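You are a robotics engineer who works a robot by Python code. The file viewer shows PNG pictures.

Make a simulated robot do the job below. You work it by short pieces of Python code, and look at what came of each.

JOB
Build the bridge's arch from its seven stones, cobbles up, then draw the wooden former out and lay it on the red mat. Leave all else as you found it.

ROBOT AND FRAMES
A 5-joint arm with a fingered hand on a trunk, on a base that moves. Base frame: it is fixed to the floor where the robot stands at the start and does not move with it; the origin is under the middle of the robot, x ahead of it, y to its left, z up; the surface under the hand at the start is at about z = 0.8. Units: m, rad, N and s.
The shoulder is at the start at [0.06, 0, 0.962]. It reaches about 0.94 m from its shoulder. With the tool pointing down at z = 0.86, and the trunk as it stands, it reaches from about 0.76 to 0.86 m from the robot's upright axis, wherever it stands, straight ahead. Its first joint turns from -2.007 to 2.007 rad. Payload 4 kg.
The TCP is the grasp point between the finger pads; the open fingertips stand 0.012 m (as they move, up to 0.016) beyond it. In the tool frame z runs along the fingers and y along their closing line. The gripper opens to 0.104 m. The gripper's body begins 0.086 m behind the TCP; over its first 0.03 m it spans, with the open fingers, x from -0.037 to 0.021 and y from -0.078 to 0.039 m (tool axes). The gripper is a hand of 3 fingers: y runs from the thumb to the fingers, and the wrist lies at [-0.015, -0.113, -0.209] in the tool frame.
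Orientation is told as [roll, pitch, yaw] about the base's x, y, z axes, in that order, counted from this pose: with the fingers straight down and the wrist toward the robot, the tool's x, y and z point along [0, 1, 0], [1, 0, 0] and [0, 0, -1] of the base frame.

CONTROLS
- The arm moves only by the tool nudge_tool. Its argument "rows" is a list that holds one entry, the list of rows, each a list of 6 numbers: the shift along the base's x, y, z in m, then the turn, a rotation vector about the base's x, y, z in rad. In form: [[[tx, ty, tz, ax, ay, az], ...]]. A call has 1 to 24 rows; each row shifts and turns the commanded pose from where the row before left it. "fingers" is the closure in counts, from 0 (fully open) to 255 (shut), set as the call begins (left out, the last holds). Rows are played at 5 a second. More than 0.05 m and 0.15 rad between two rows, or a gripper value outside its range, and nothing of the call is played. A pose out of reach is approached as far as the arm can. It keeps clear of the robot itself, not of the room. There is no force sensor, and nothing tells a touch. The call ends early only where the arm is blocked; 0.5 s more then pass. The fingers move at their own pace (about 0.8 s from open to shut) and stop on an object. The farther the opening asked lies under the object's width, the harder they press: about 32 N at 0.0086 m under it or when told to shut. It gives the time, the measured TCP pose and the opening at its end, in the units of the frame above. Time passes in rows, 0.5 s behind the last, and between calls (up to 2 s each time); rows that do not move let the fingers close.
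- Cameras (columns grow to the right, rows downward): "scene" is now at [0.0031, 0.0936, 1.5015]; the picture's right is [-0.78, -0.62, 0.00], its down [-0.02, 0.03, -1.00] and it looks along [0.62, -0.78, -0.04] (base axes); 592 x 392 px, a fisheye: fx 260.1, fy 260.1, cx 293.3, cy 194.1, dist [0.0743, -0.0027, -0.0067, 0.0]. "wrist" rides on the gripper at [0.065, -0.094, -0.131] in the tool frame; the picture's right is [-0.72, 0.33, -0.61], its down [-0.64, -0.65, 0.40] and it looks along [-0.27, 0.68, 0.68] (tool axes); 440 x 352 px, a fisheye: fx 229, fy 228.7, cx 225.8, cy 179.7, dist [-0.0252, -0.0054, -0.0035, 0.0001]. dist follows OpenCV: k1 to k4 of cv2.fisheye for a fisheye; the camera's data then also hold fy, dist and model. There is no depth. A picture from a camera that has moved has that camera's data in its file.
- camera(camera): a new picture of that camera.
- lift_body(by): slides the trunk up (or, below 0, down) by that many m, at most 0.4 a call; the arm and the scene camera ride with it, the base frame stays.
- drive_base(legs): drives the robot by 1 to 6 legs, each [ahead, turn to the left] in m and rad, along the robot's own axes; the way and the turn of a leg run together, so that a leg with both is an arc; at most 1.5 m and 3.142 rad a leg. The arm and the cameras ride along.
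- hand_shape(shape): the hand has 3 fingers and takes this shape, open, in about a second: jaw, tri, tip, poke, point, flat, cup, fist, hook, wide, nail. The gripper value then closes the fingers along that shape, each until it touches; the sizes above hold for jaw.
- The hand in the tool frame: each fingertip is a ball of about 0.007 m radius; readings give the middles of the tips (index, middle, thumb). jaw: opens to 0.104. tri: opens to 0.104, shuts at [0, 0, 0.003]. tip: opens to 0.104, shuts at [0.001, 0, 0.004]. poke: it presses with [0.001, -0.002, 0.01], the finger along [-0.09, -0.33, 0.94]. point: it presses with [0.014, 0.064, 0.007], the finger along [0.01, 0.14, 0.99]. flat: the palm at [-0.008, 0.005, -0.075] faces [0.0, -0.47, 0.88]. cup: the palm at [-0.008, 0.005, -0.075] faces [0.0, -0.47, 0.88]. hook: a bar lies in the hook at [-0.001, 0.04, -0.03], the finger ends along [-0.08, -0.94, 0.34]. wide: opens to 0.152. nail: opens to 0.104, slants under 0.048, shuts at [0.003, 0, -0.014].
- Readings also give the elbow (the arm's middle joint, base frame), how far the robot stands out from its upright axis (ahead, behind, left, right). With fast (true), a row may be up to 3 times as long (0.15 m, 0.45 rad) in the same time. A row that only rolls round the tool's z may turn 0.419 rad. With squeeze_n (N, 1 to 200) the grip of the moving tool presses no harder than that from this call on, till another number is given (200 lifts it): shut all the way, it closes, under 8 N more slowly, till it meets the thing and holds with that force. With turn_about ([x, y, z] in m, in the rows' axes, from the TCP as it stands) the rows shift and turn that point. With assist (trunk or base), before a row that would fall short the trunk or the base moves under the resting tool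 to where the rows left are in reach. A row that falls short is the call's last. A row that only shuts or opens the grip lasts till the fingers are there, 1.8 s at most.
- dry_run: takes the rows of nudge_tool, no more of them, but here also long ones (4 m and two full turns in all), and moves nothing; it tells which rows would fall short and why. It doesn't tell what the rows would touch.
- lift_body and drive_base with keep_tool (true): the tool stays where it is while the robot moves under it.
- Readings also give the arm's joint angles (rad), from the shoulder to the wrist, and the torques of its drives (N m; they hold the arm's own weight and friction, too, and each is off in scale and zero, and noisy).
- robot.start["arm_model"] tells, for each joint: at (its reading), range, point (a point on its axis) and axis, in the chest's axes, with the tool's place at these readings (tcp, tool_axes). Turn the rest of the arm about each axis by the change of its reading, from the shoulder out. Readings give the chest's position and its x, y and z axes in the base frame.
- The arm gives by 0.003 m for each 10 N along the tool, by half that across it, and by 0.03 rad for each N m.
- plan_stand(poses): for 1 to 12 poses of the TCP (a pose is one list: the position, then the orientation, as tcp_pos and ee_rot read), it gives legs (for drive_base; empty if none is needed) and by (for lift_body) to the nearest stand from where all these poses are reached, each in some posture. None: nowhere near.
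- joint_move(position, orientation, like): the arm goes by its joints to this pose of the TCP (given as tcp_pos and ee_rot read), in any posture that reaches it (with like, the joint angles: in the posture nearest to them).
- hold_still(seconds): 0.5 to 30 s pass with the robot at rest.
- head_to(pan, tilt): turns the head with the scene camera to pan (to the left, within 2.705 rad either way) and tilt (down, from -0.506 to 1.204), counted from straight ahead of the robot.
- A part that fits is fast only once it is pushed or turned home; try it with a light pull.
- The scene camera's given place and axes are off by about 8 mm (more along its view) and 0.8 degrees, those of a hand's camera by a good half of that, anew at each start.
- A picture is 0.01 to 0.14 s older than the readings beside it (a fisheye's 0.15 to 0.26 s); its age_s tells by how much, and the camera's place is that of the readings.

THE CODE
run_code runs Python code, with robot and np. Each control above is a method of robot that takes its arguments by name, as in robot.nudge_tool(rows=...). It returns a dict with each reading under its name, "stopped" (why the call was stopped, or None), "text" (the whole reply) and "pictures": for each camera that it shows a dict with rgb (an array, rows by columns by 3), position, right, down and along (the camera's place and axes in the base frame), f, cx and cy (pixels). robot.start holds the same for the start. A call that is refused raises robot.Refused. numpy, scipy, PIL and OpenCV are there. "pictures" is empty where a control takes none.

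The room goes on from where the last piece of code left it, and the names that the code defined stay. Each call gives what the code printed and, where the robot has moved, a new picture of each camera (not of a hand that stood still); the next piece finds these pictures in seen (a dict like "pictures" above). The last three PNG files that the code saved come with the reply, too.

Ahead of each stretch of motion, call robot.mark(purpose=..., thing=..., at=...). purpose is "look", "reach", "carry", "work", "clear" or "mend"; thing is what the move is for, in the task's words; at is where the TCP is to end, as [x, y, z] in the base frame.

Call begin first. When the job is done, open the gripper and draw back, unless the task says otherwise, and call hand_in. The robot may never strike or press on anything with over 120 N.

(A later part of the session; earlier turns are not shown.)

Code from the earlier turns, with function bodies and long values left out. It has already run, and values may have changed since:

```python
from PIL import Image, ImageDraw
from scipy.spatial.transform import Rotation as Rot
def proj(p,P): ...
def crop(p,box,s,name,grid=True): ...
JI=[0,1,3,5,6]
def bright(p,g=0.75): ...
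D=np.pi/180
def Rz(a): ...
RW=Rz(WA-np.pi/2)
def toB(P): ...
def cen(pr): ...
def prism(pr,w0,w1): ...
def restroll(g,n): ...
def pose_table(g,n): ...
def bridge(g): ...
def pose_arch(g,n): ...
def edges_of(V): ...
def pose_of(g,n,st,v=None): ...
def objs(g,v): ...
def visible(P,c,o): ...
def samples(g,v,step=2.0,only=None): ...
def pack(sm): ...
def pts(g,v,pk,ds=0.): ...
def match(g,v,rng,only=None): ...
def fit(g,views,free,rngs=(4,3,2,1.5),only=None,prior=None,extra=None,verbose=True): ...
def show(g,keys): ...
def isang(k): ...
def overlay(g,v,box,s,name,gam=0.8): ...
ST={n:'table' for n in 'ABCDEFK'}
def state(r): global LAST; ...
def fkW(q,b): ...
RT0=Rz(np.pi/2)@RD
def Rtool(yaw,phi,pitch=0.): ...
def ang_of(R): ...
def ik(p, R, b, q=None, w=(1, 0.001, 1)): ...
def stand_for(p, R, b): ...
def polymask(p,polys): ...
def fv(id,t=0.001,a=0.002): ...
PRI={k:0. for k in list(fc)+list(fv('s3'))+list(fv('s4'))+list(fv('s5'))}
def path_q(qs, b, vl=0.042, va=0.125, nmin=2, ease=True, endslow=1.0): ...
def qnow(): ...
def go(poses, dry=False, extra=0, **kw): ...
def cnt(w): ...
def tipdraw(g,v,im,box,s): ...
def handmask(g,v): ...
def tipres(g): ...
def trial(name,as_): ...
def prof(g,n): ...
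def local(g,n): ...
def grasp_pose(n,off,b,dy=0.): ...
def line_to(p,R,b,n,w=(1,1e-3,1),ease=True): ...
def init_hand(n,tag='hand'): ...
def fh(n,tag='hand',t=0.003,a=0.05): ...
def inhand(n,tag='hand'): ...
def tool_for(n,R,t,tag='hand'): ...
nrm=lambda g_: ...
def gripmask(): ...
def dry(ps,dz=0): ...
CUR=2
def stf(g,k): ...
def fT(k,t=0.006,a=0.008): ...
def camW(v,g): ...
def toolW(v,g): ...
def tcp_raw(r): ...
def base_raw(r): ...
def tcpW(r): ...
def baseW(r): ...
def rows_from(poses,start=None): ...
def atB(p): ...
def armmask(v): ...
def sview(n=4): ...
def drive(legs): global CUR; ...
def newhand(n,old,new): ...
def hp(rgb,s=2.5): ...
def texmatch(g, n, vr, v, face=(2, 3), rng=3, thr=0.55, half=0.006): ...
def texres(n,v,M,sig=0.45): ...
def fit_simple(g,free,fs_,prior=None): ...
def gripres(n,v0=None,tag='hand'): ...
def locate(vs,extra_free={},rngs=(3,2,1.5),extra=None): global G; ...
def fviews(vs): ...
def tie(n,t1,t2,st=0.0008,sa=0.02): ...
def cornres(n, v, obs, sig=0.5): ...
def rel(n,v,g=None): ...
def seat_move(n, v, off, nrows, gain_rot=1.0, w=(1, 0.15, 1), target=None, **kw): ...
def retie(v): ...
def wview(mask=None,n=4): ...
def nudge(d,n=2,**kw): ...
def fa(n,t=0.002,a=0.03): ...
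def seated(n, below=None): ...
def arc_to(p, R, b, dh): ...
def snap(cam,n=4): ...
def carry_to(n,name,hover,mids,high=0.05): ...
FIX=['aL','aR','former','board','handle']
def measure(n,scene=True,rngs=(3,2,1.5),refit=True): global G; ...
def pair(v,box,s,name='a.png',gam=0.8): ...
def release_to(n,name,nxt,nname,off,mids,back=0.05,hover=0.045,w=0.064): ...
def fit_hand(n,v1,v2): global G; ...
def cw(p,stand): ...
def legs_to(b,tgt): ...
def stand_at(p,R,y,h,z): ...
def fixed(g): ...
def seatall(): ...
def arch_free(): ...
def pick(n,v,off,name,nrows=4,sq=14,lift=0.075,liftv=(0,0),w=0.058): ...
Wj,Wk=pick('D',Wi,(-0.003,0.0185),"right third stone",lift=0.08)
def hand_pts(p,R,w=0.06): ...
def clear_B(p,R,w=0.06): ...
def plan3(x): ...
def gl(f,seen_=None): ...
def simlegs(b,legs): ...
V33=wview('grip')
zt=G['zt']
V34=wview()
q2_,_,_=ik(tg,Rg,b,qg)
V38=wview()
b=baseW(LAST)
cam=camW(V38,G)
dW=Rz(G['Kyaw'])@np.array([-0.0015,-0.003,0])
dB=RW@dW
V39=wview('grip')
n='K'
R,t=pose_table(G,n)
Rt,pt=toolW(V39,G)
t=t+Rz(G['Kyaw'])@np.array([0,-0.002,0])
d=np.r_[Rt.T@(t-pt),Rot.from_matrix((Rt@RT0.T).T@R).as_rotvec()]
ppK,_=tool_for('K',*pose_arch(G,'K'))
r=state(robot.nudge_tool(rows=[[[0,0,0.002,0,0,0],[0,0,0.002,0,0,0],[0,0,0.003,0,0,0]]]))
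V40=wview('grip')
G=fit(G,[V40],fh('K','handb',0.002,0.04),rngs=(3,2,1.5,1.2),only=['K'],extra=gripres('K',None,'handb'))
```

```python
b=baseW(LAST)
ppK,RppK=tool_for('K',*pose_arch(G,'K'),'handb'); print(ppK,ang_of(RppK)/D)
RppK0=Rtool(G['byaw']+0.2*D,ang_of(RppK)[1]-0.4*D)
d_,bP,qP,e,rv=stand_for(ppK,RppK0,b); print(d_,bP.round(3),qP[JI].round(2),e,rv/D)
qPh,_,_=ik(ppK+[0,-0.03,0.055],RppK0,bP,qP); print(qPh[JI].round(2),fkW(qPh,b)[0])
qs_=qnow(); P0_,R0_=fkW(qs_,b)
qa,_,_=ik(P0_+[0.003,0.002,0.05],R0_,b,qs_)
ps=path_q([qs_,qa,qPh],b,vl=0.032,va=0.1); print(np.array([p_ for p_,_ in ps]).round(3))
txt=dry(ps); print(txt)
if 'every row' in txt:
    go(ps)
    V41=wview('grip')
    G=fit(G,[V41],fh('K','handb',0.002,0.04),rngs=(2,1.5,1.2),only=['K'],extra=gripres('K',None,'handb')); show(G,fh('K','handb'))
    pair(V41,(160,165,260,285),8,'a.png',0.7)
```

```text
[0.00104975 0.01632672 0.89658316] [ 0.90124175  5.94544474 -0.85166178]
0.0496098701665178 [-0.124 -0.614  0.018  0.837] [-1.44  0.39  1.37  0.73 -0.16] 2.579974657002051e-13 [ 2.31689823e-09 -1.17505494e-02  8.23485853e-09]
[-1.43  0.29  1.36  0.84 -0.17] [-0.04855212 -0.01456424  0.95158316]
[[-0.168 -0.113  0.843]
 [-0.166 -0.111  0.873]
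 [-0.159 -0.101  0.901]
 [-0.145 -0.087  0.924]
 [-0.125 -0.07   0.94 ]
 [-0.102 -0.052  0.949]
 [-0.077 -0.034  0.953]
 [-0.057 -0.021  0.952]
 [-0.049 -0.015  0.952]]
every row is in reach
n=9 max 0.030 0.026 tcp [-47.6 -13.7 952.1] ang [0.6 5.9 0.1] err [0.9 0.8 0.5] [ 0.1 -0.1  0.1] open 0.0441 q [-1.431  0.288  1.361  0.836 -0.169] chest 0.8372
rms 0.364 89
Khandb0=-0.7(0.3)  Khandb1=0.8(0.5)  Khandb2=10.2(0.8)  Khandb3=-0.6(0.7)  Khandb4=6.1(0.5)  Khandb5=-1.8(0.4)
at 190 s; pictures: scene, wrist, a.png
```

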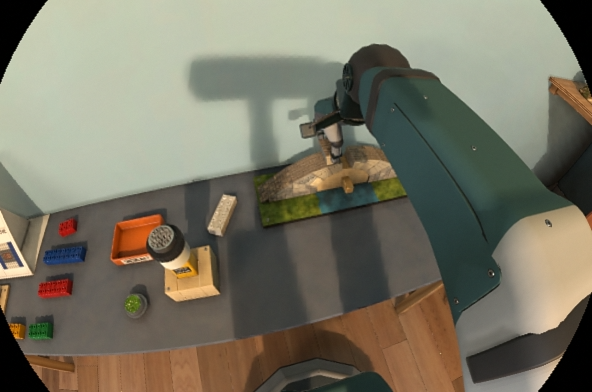

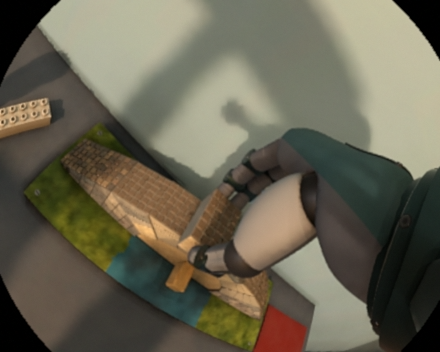

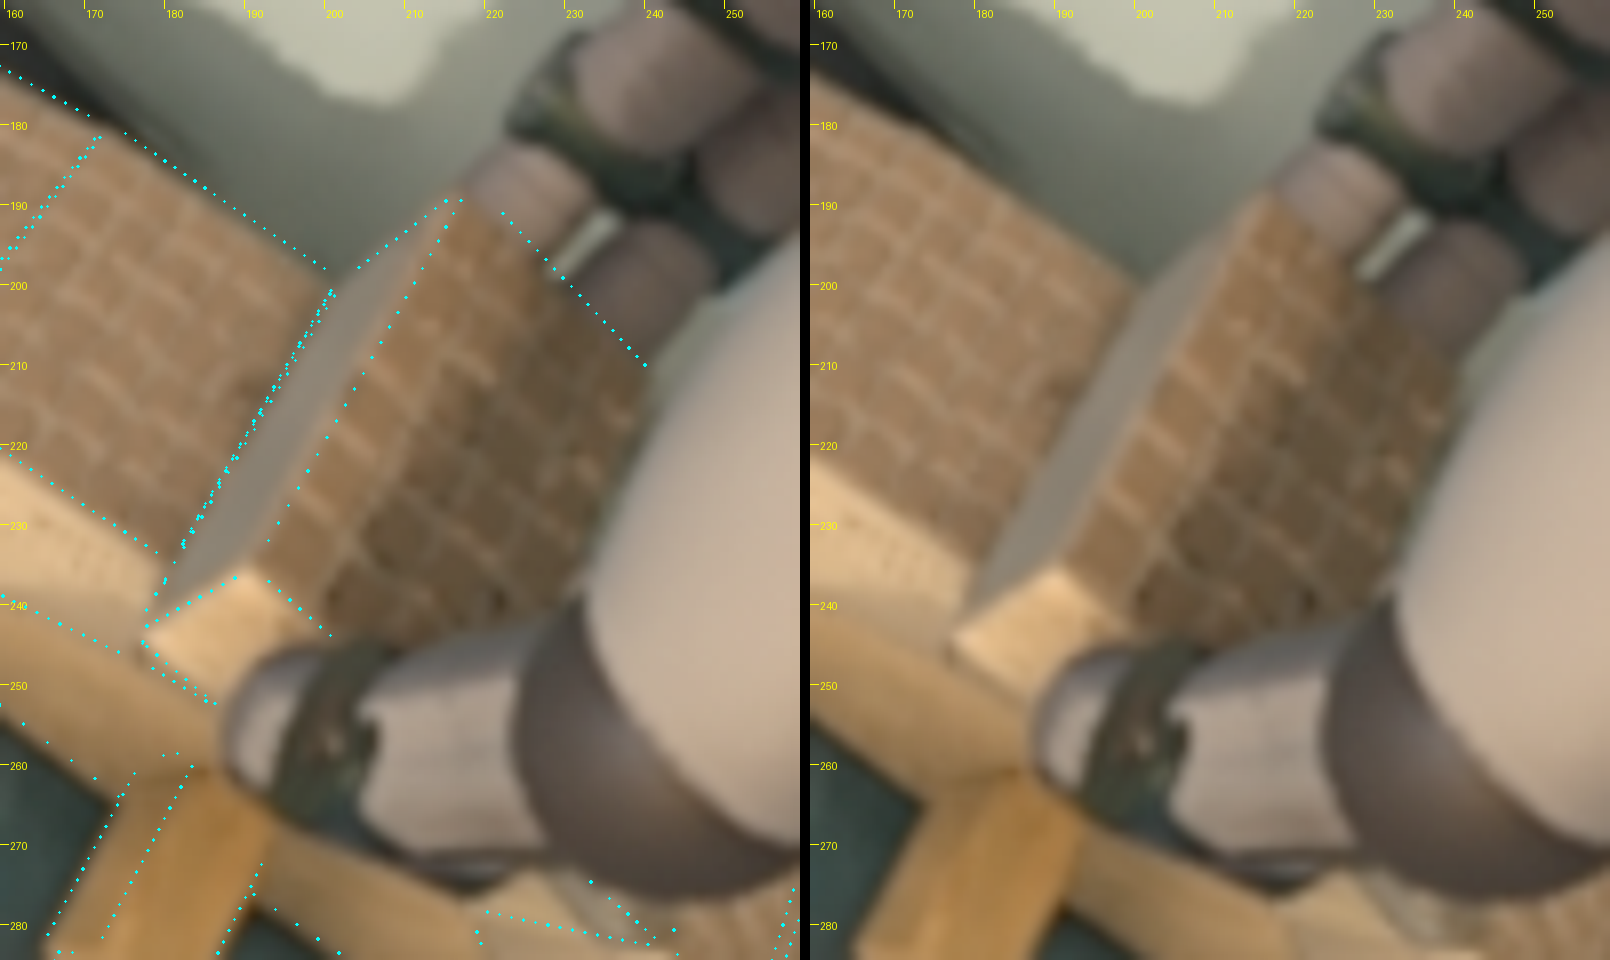

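```python
V42=sview()
oth=FIX+['A','B','C','D','E','F']
G=fit(G,[V41,V42],fviews([V41,V42]),rngs=(5,3,2,1.5),prior=PRI,only=oth); show(G,{**fv(V41['id']),**fv(V42['id'])})
V40['state']['K']='handb'
g1=fit(G,[V40,V41],fh('K','handb',0.002,0.04),rngs=(2,1.5,1.2),only=['K'],extra=gripres('K',None,'handb')); show(g1,fh('K','handb'))
G=g1
b=baseW(LAST); ppK,RppK=tool_for('K',*pose_arch(G,'K'),'handb'); print(ppK,ang_of(RppK)/D)
d_,bP,qP,e,rv=stand_for(ppK,RppK,b); print(d_,bP.round(3),qP[JI].round(2),e,rv/D)
# K drawn in the head picture from the wrist view's tool pose
R,t=pose_of(G,'K','handb',V41); VK=local(G,'K')@R.T+t
box=(300,120,380,200); s=11
im=crop(bright(V42['p'],0.7),box,s,'b.png'); im2=im.copy(); dd=ImageDraw.Draw(im2); cam=camW(V42,G)
for i,j in edges_of(VK):
    a_,c_=(proj(cam,VK[[i,j]])-box[:2]+0.5)*s; dd.line([tuple(a_),tuple(c_)],fill=(0,255,255))
big=Image.new('RGB',(1770,880)); big.paste(im2,(0,0)); big.paste(im,(890,0)); big.save('b.png')
```

```text
rms 0.421 990
w90_0=-0.1(0.3)  w90_1=0.6(0.4)  w90_2=-0.4(0.2)  w90_3=0.1(0.1)  w90_4=0.1(0.0)  w90_5=0.1(0.0)  s91_0=-0.3(0.8)  s91_1=0.8(0.8)  s91_2=0.5(0.8)  s91_3=0.1(0.1)  s91_4=0.0(0.1)  s91_5=0.0(0.1)
rms 0.364 175
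Khandb0=-0.7(0.2)  Khandb1=0.8(0.4)  Khandb2=10.1(0.7)  Khandb3=-1.7(0.7)  Khandb4=6.1(0.3)  Khandb5=-1.9(0.3)
[0.00150706 0.01574087 0.89544191] [2.16841774 6.12090389 1.57023302]
0.06407076478070424 [-0.11  -0.613  0.018  0.837] [-1.46  0.37  1.42  0.68 -0.17] 3.1312969834022906e-13 [ 2.03730539e-09 -1.24009933e-02  8.68423499e-09]
at 190 s; pictures: b.png
```

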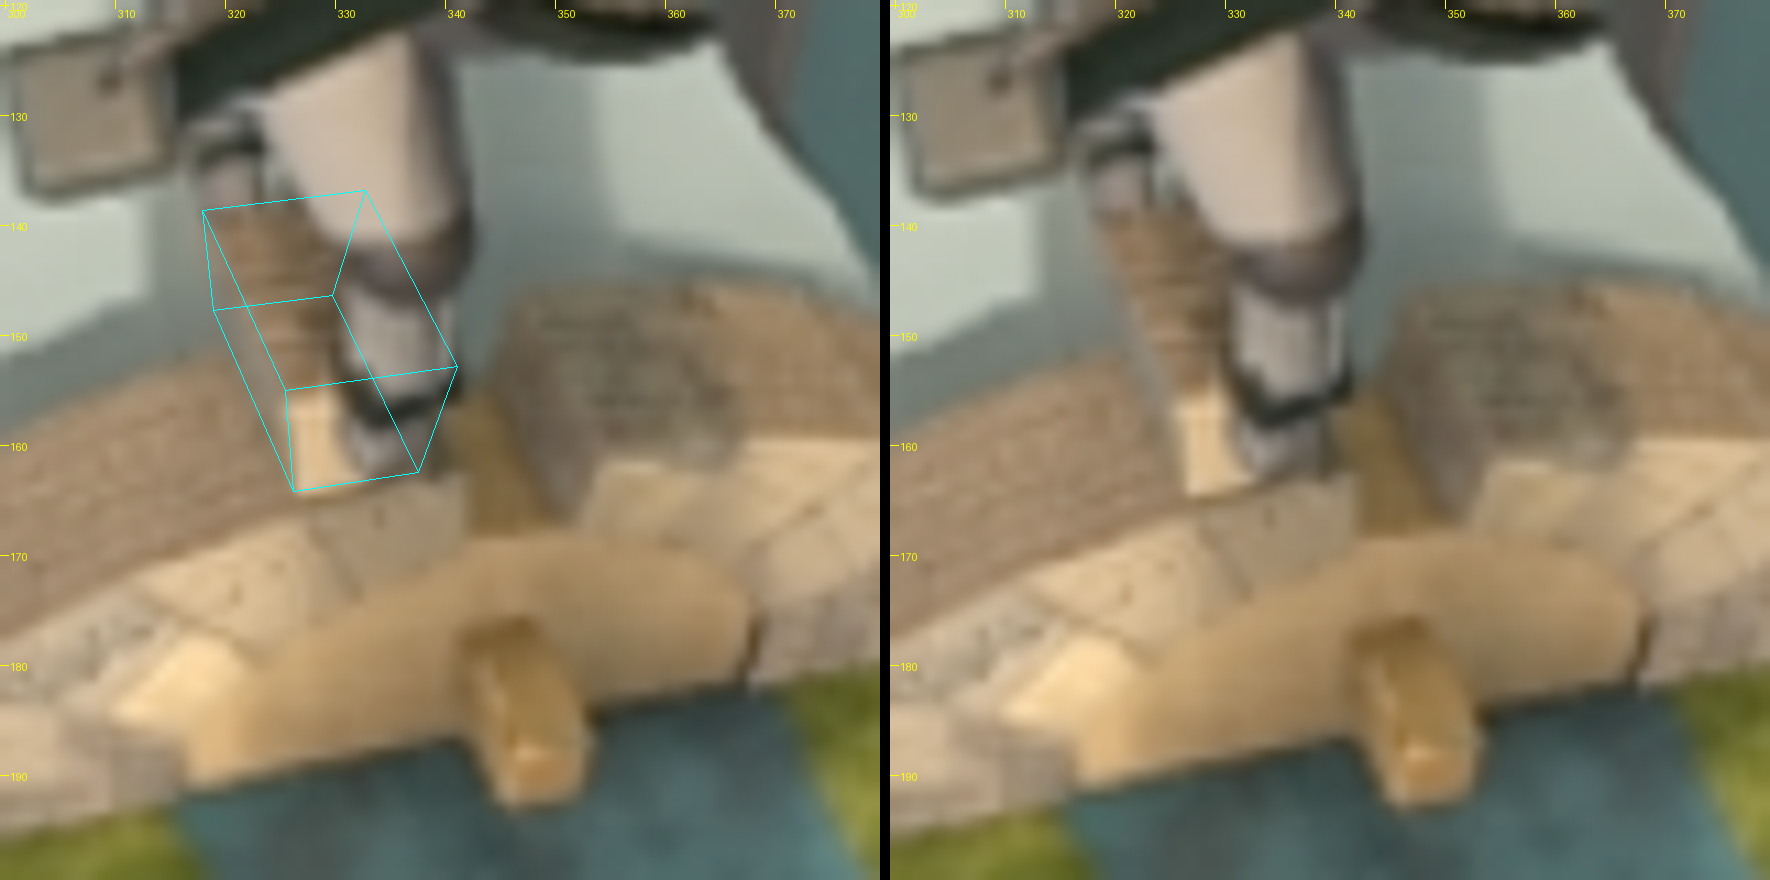

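```python
robot.mark(purpose="carry", thing="keystone", at=atB(ppK))
r=drive([[0.058,0.0]])
V43=sview(); V44=wview('grip')
G=fit(G,[V43,V44],{**fT(CUR),**fviews([V43,V44])},rngs=(5,3,2,1.5),prior=PRI,only=oth); show(G,{**fT(CUR),**fv(V44['id'])})
rel('K',V44)
def gap(g):
    Rb,tb=bridge(g)
    Vb_=local(g,'B')@pose_of(g,'B','arch')[0].T+pose_of(g,'B','arch')[1]; Vd_=local(g,'D')@pose_of(g,'D','arch')[0].T+pose_of(g,'D','arch')[1]
    Vk_=local(g,'K')@pose_arch(g,'K')[0].T+pose_arch(g,'K')[1]
    f=lambda V:((V-tb)@Rb*1000).round(1)
    print('B',f(Vb_[[1,2,5,6]]).tolist()); print('D',f(Vd_[[1,2,5,6]]).tolist()); print('K',f(Vk_).tolist())
gap(G)
pair(V44,(130,170,280,320),5,'a.png',0.7)
```

```text
stand 13 [-0.1152 -0.6133  0.017   0.8368] None open 0.0441
rms 0.432 1056
T13x=-2.4(1.4)  T13y=1.2(0.9)  T13yaw=-0.0(0.1)  w93_0=-0.4(0.8)  w93_1=-0.1(0.8)  w93_2=0.2(0.2)  w93_3=0.0(0.1)  w93_4=0.0(0.1)  w93_5=0.0(0.1)
K off seat mm [  7.9 -26.2  56.2] deg [-1.5  0.3 -1.6]
B [[-11.5, -25.7, 64.2], [-15.4, -25.6, 88.9], [-10.8, 24.4, 64.1], [-14.7, 24.6, 88.8]]
D [[10.9, -25.1, 64.5], [14.9, -25.2, 89.2], [11.3, 25.0, 64.6], [15.4, 24.9, 89.2]]
K [[-11.8, -25.1, 64.5], [11.8, -25.1, 64.5], [15.8, -25.1, 89.2], [-15.8, -25.1, 89.2], [-11.8, 25.1, 64.5], [11.8, 25.1, 64.5], [15.8, 25.1, 89.2], [-15.8, 25.1, 89.2]]
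at 192 s; pictures: scene, wrist, a.png
```

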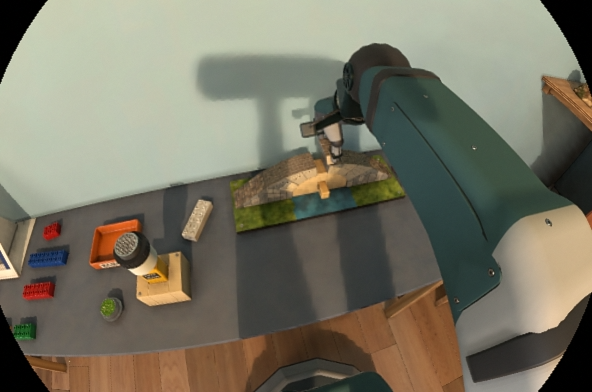

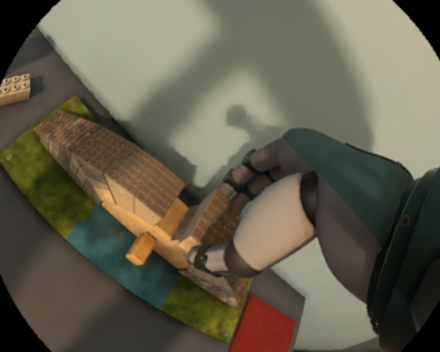

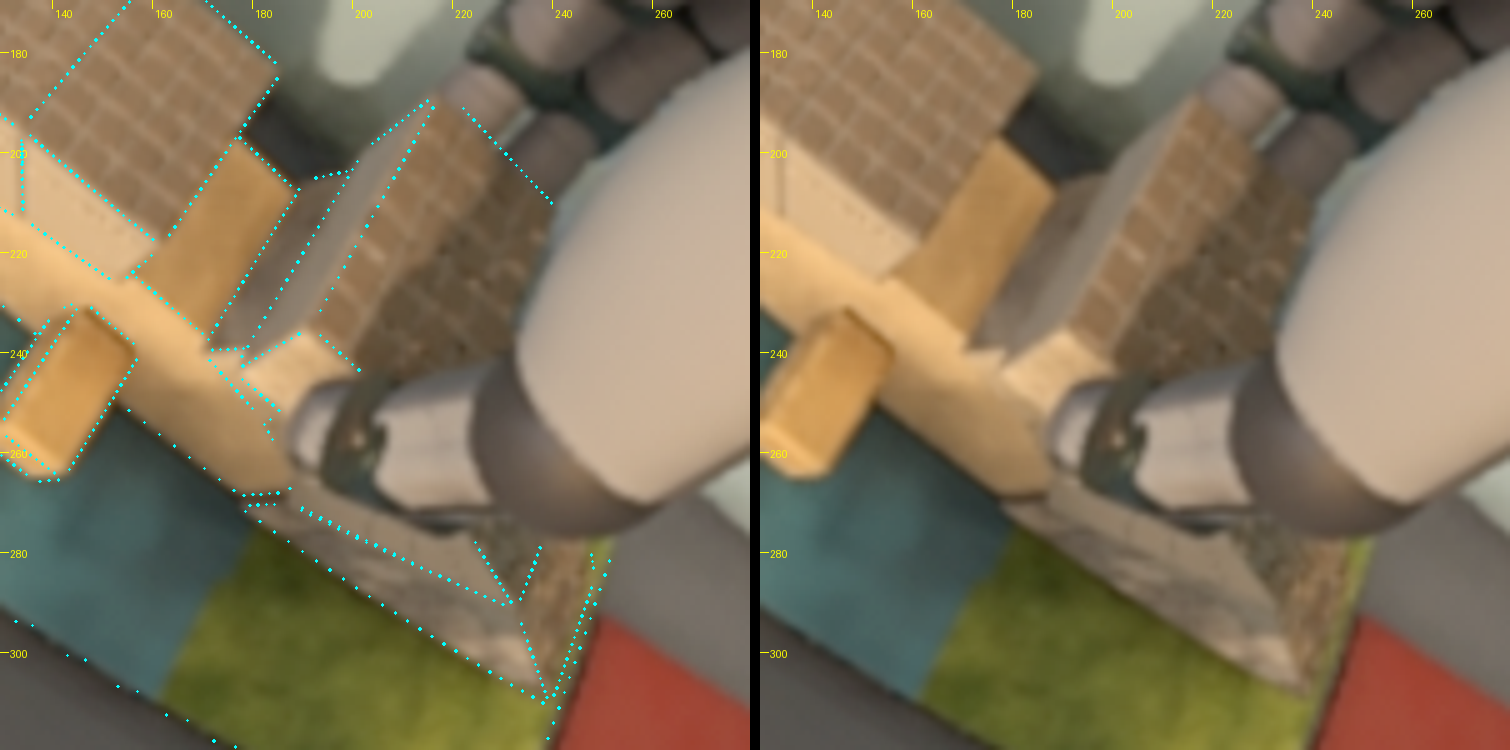

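```python
b=baseW(LAST); Rt,pt=toolW(V44,G); p0,R0=tcpW(LAST); pq,Rq=fkW(qnow(),b)
RK,tK=pose_arch(G,'K'); RK=Rz(-0.6*D)@RK; tK=tK+[0,-0.0003,0]
o,Rh=inhand('K','handb'); Rdes=RK@Rh.T; Rg=Rdes@Rt.T@R0; pg=p0+(tK-Rdes@o-pt)
qh,e,rv=ik(pg+[0,0,0.018],Rg,b,qnow(),w=(1,0.5,1)); print(rv/D,(p0-pt)*1000,(pq-pt)*1000)
qh2,_,_=ik(pg+[0.0005,-0.003,0.036],Rg,b,qh,w=(1,0.5,1))
ps=path_q([qnow(),qh2,qh],b,vl=0.018,va=0.08); print(np.array([p_ for p_,_ in ps]).round(4))
go(ps)
vs=measure('K',True,rngs=(5,3,2,1.5))
pair(vs[0],(140,170,270,300),6,'a.png',0.7); pair(vs[1],(285,135,355,200),12,'b.png',0.7)
```

```text
[-0.00491725  0.09366367 -0.01634571] [-0.48034413 -1.68811865 -1.36167125] [-1.529222   -1.59900614 -0.77976265]
[[ 0.0061 -0.0068  0.9455]
 [ 0.0029  0.0024  0.936 ]
 [ 0.0014  0.0128  0.9276]
 [ 0.0011  0.0139  0.9168]
 [ 0.001   0.0138  0.9121]]
n=5 max 0.014 0.020 tcp [6.000e-01 1.410e+01 9.139e+02] ang [1.7 6.2 1.7] err [-0.5  0.3  1.8] [ 0.2 -0.1  0.1] open 0.0441 q [-1.447  0.349  1.391  0.716 -0.173] chest 0.8368
rms 0.441 1172
w94_0=1.6(0.2)  w94_1=1.3(0.2)  w94_2=0.2(0.2)  w94_3=-0.0(0.1)  w94_4=-0.1(0.0)  w94_5=-0.1(0.0)
rms 0.277 89
Khandb0=-0.9(0.2)  Khandb1=0.9(0.3)  Khandb2=10.0(0.4)  Khandb3=-1.6(0.4)  Khandb4=6.0(0.4)  Khandb5=-2.0(0.3)
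K off seat mm [ 0.5 -0.3 18.2] deg [ 0.3 -0.3 -0.7]
at 193 s; pictures: scene, wrist, a.png, b.png
```

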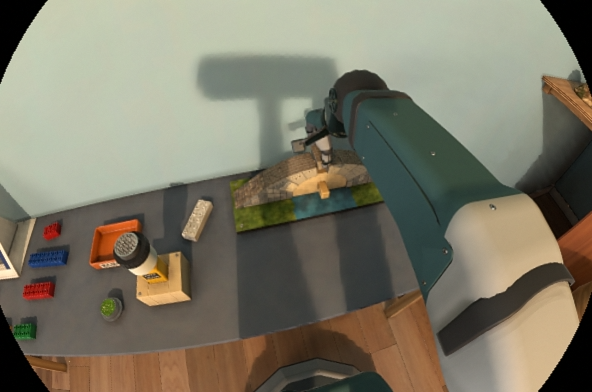

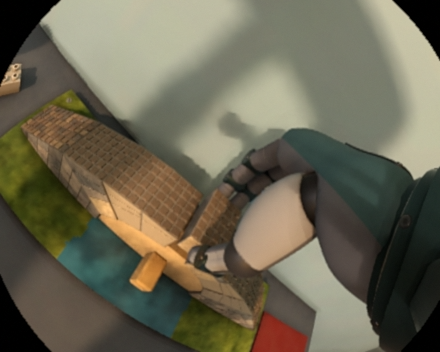

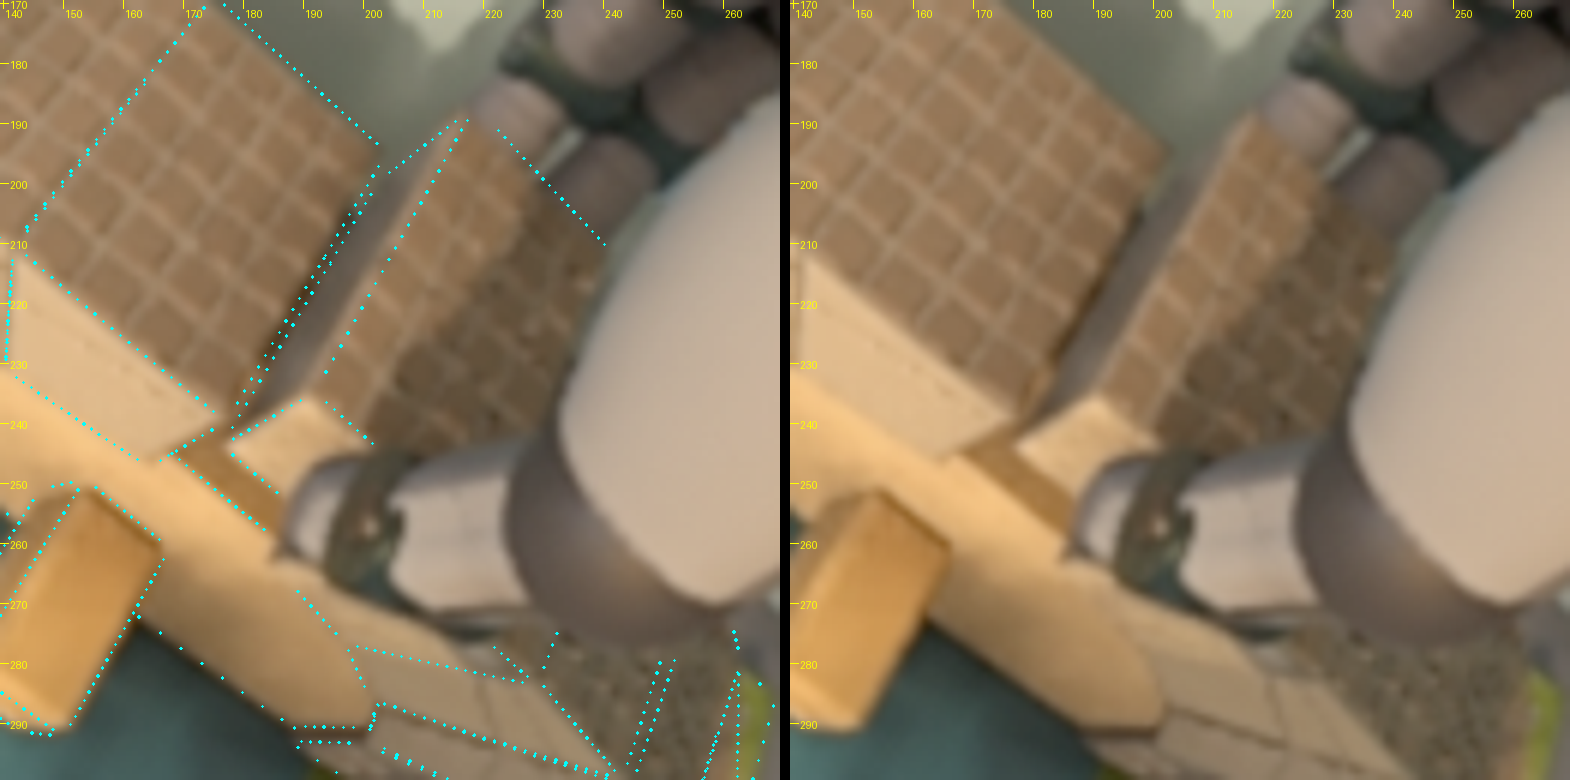

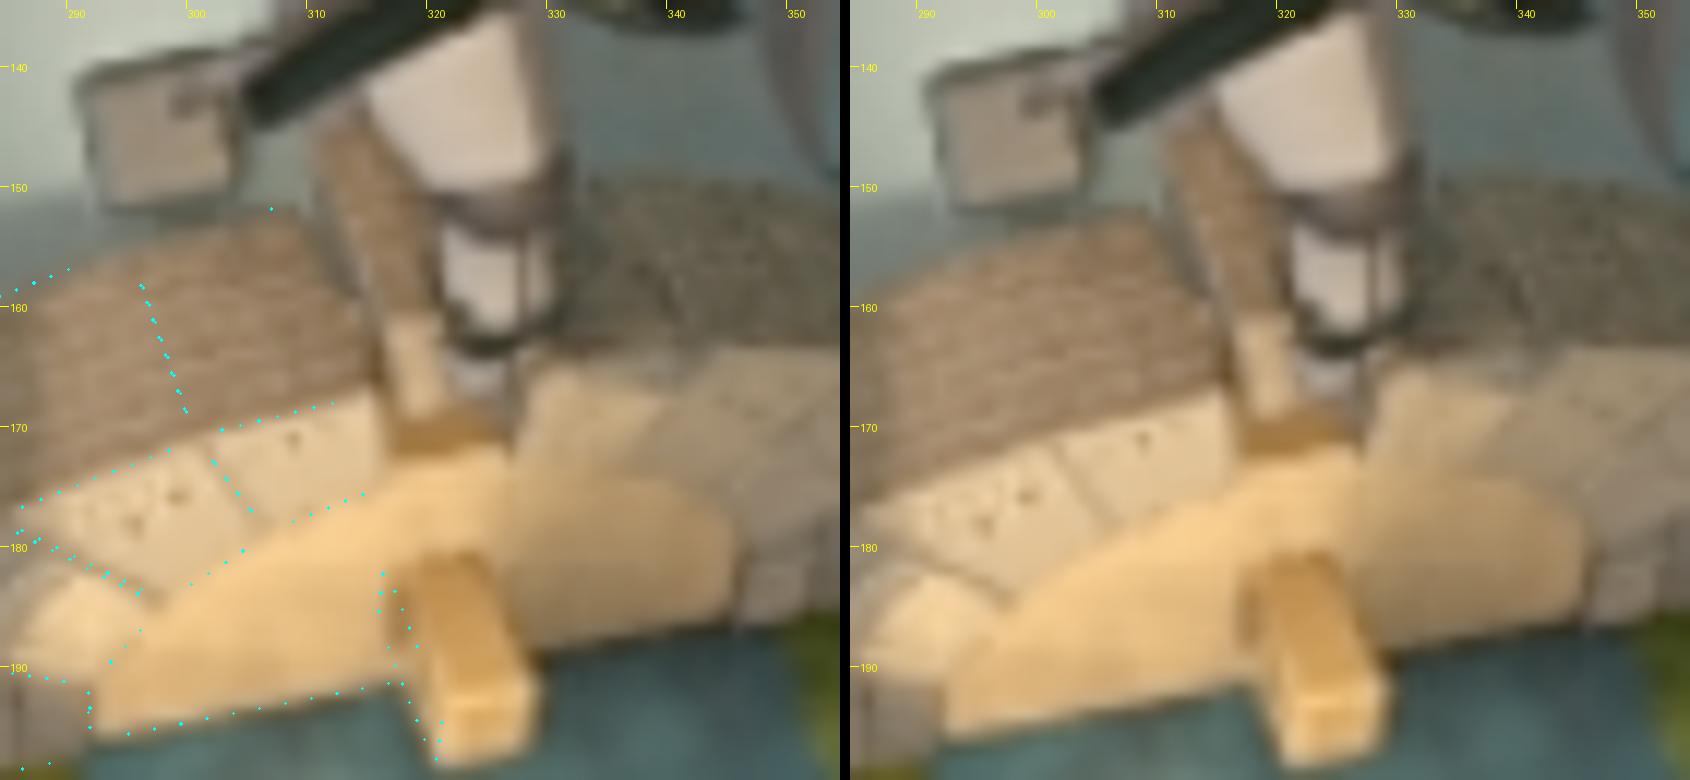

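```python
print(LAST['joint torques'])
r=nudge([-0.0004,0.0,-0.015],3); print(r['joint torques'])
vs=measure('K',True,rngs=(5,3,2,1.5))
pair(vs[0],(140,170,270,300),6,'a.png',0.7); pair(vs[1],(285,135,355,200),12,'b.png',0.7)
```

```text
[0.16, -19.33, -0.45, -7.98, 0.0, -0.56, 0.09]
n=3 max 0.007 0.001 tcp [7.000e-01 1.480e+01 9.014e+02] ang [1.7 6.2 1.7] err [0.5 0.7 2.5] [ 0.  -0.1 -0. ] open 0.044 q [-1.449  0.354  1.421  0.681 -0.171] chest 0.8368
[0.55, -17.58, -0.55, -6.79, 0.05, -0.57, -0.09]
rms 0.427 1175
w96_0=1.6(0.2)  w96_1=0.9(0.2)  w96_2=0.6(0.1)  w96_3=-0.1(0.1)  w96_4=-0.0(0.0)  w96_5=-0.1(0.0)
rms 0.302 60
Khandb0=-1.2(0.3)  Khandb1=0.7(0.3)  Khandb2=10.0(0.4)  Khandb3=-1.6(0.4)  Khandb4=6.0(0.4)  Khandb5=-2.0(0.4)
K off seat mm [-0.  -0.   5.1] deg [ 0.3 -0.3 -0.6]
at 194 s; pictures: scene, wrist, a.png, b.png
```

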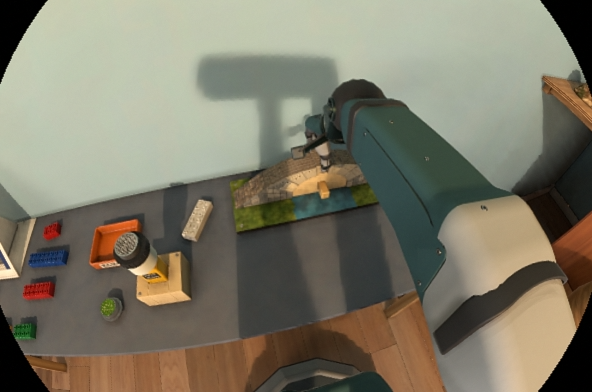

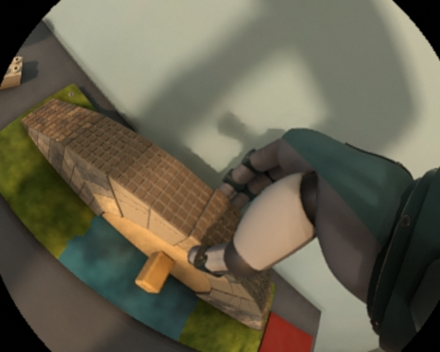

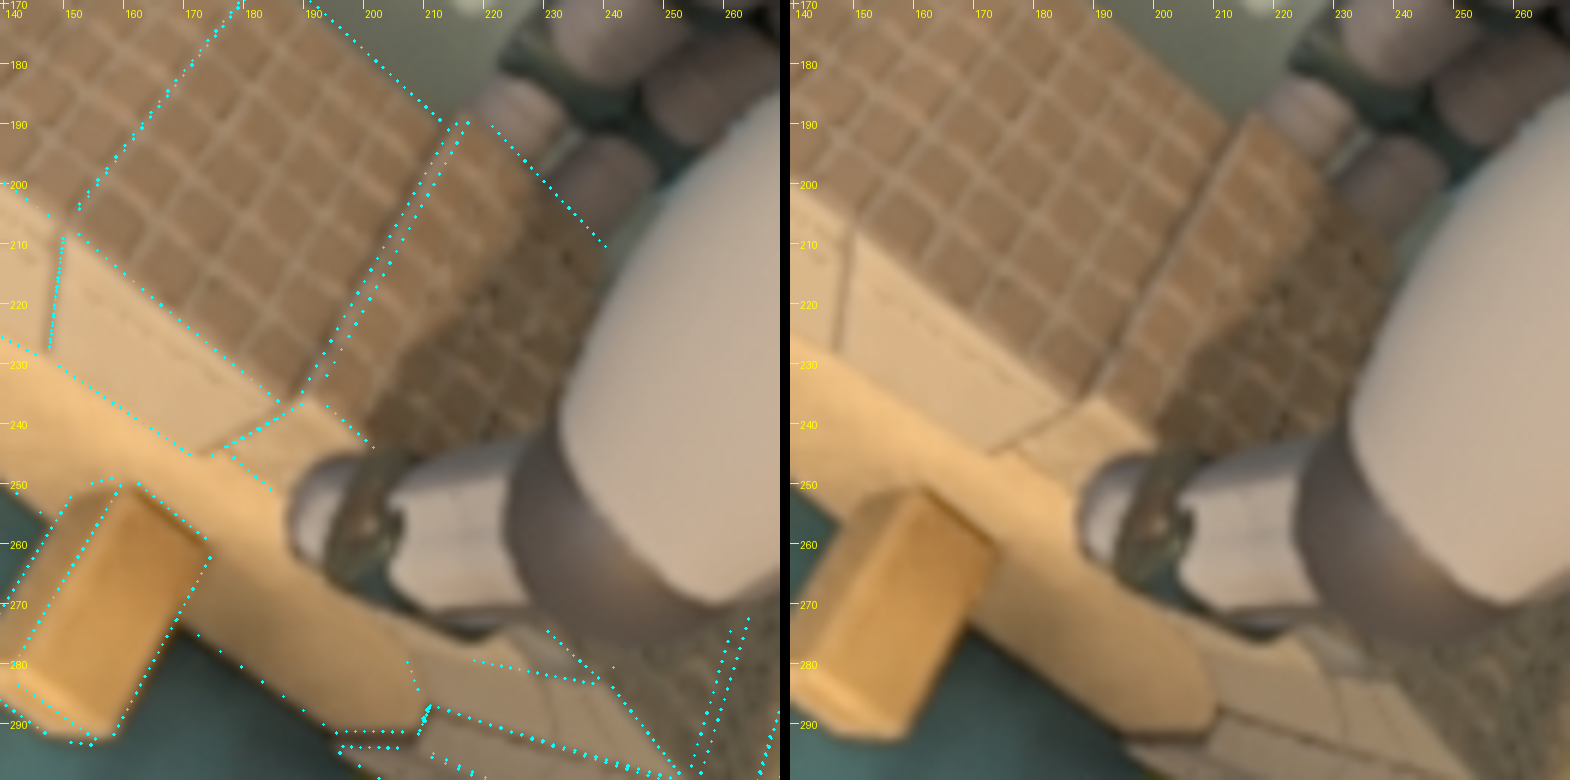

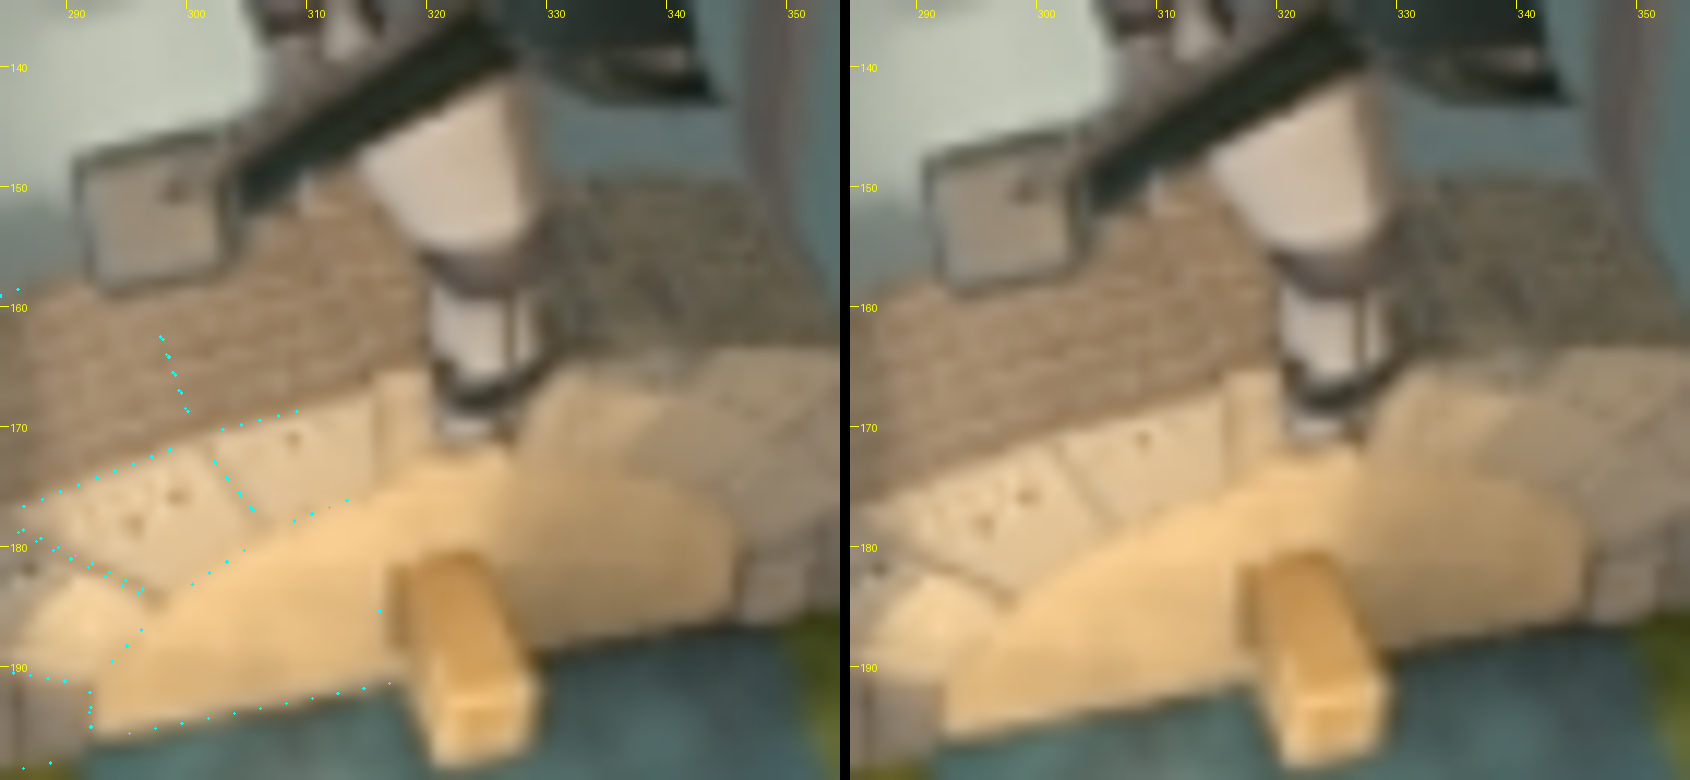

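```python
robot.mark(purpose="work", thing="keystone", at=atB(ppK))
r=state(robot.nudge_tool(rows=[[[0,0,-0.0025,0,0,0],[0,0,-0.002,0,0,0]]])); print(r['joint torques'],r['opening'],tcpW(r)[0])
vs=measure('K',True,rngs=(5,3,2,1.5))
pair(vs[0],(140,170,270,300),6,'a.png',0.7); pair(vs[1],(285,135,355,200),12,'b.png',0.7)
```

```text
[-0.25, -15.3, -0.14, -4.43, 0.03, -0.11, -0.01] 0.044 [-5.76357558e-04  1.41144520e-02  8.97600000e-01]
rms 0.447 1153
w98_0=1.4(0.2)  w98_1=0.8(0.2)  w98_2=-0.0(0.1)  w98_3=-0.1(0.1)  w98_4=-0.1(0.0)  w98_5=-0.1(0.0)
rms 0.268 59
Khandb0=-1.5(0.2)  Khandb1=0.8(0.3)  Khandb2=9.9(0.4)  Khandb3=-1.5(0.4)  Khandb4=6.1(0.4)  Khandb5=-2.0(0.4)
K off seat mm [ 0.2 -0.7  3.1] deg [ 0.3 -0.1 -0.7]
at 195 s; pictures: scene, wrist, a.png, b.png
```

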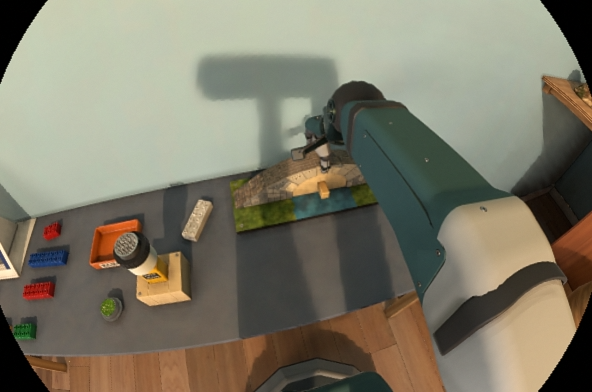

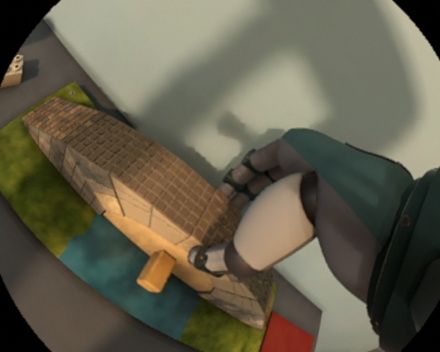

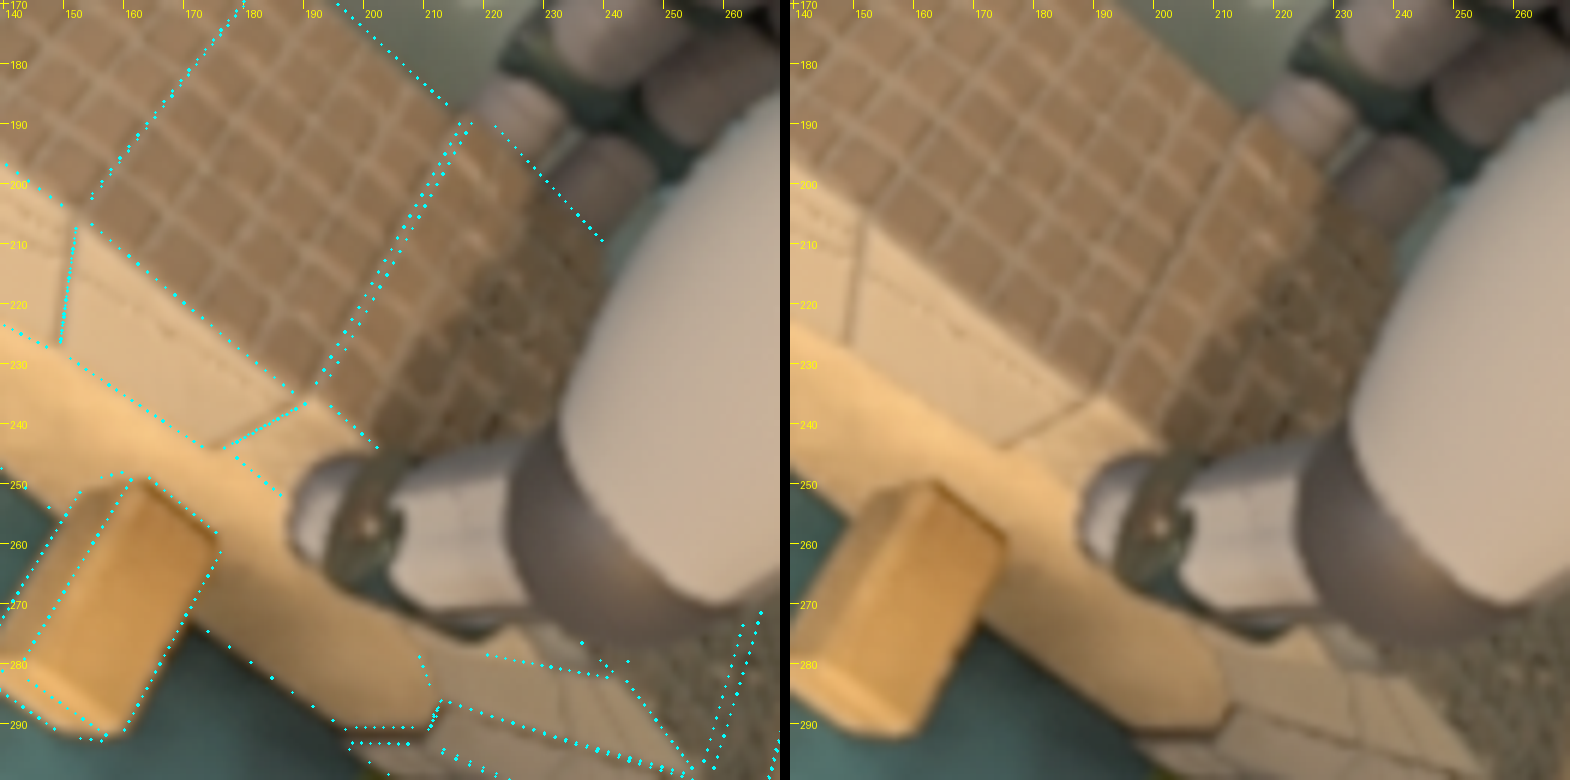

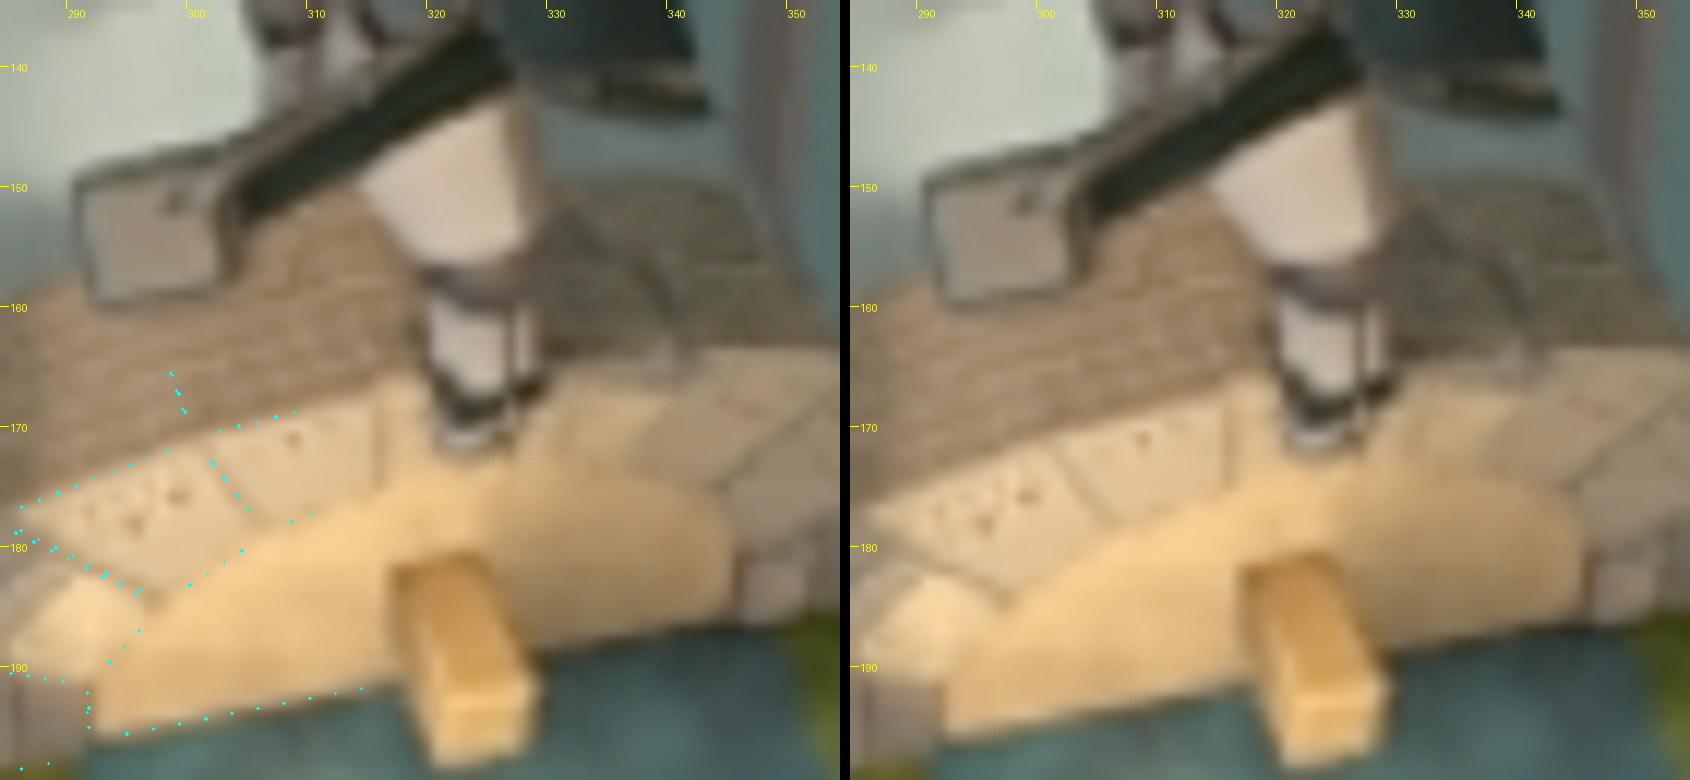

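```python
VK_=vs
hv=[V33,V34,V41,V44,vs[0]]
fr={'hw':0.002,'hz0':0.003,'hz1':0.003,'hl':0.003}
g1=fit(G,hv,fr,rngs=(2,1.5,1.2),only=['handle']); show(g1,fr)
big=Image.new('RGB',(1800,1200))
for i,v in enumerate(hv+[Wk]):
    u=[int(x) for x in proj(camW(v,g1),np.array([0.003,-0.022,0.837])).round()]
    big.paste(overlay(g1,v,(u[0]-30,u[1]-30,u[0]+30,u[1]+30),10,'b.png',0.8),(600*(i%3),600*(i//3)))
big.save('b.png')
```

```text
rms 0.301 294
hw=9.0(0.1)  hz0=20.0(0.5)  hz1=37.1(0.2)  hl=36.4(0.2)
at 195 s; pictures: b.png
```

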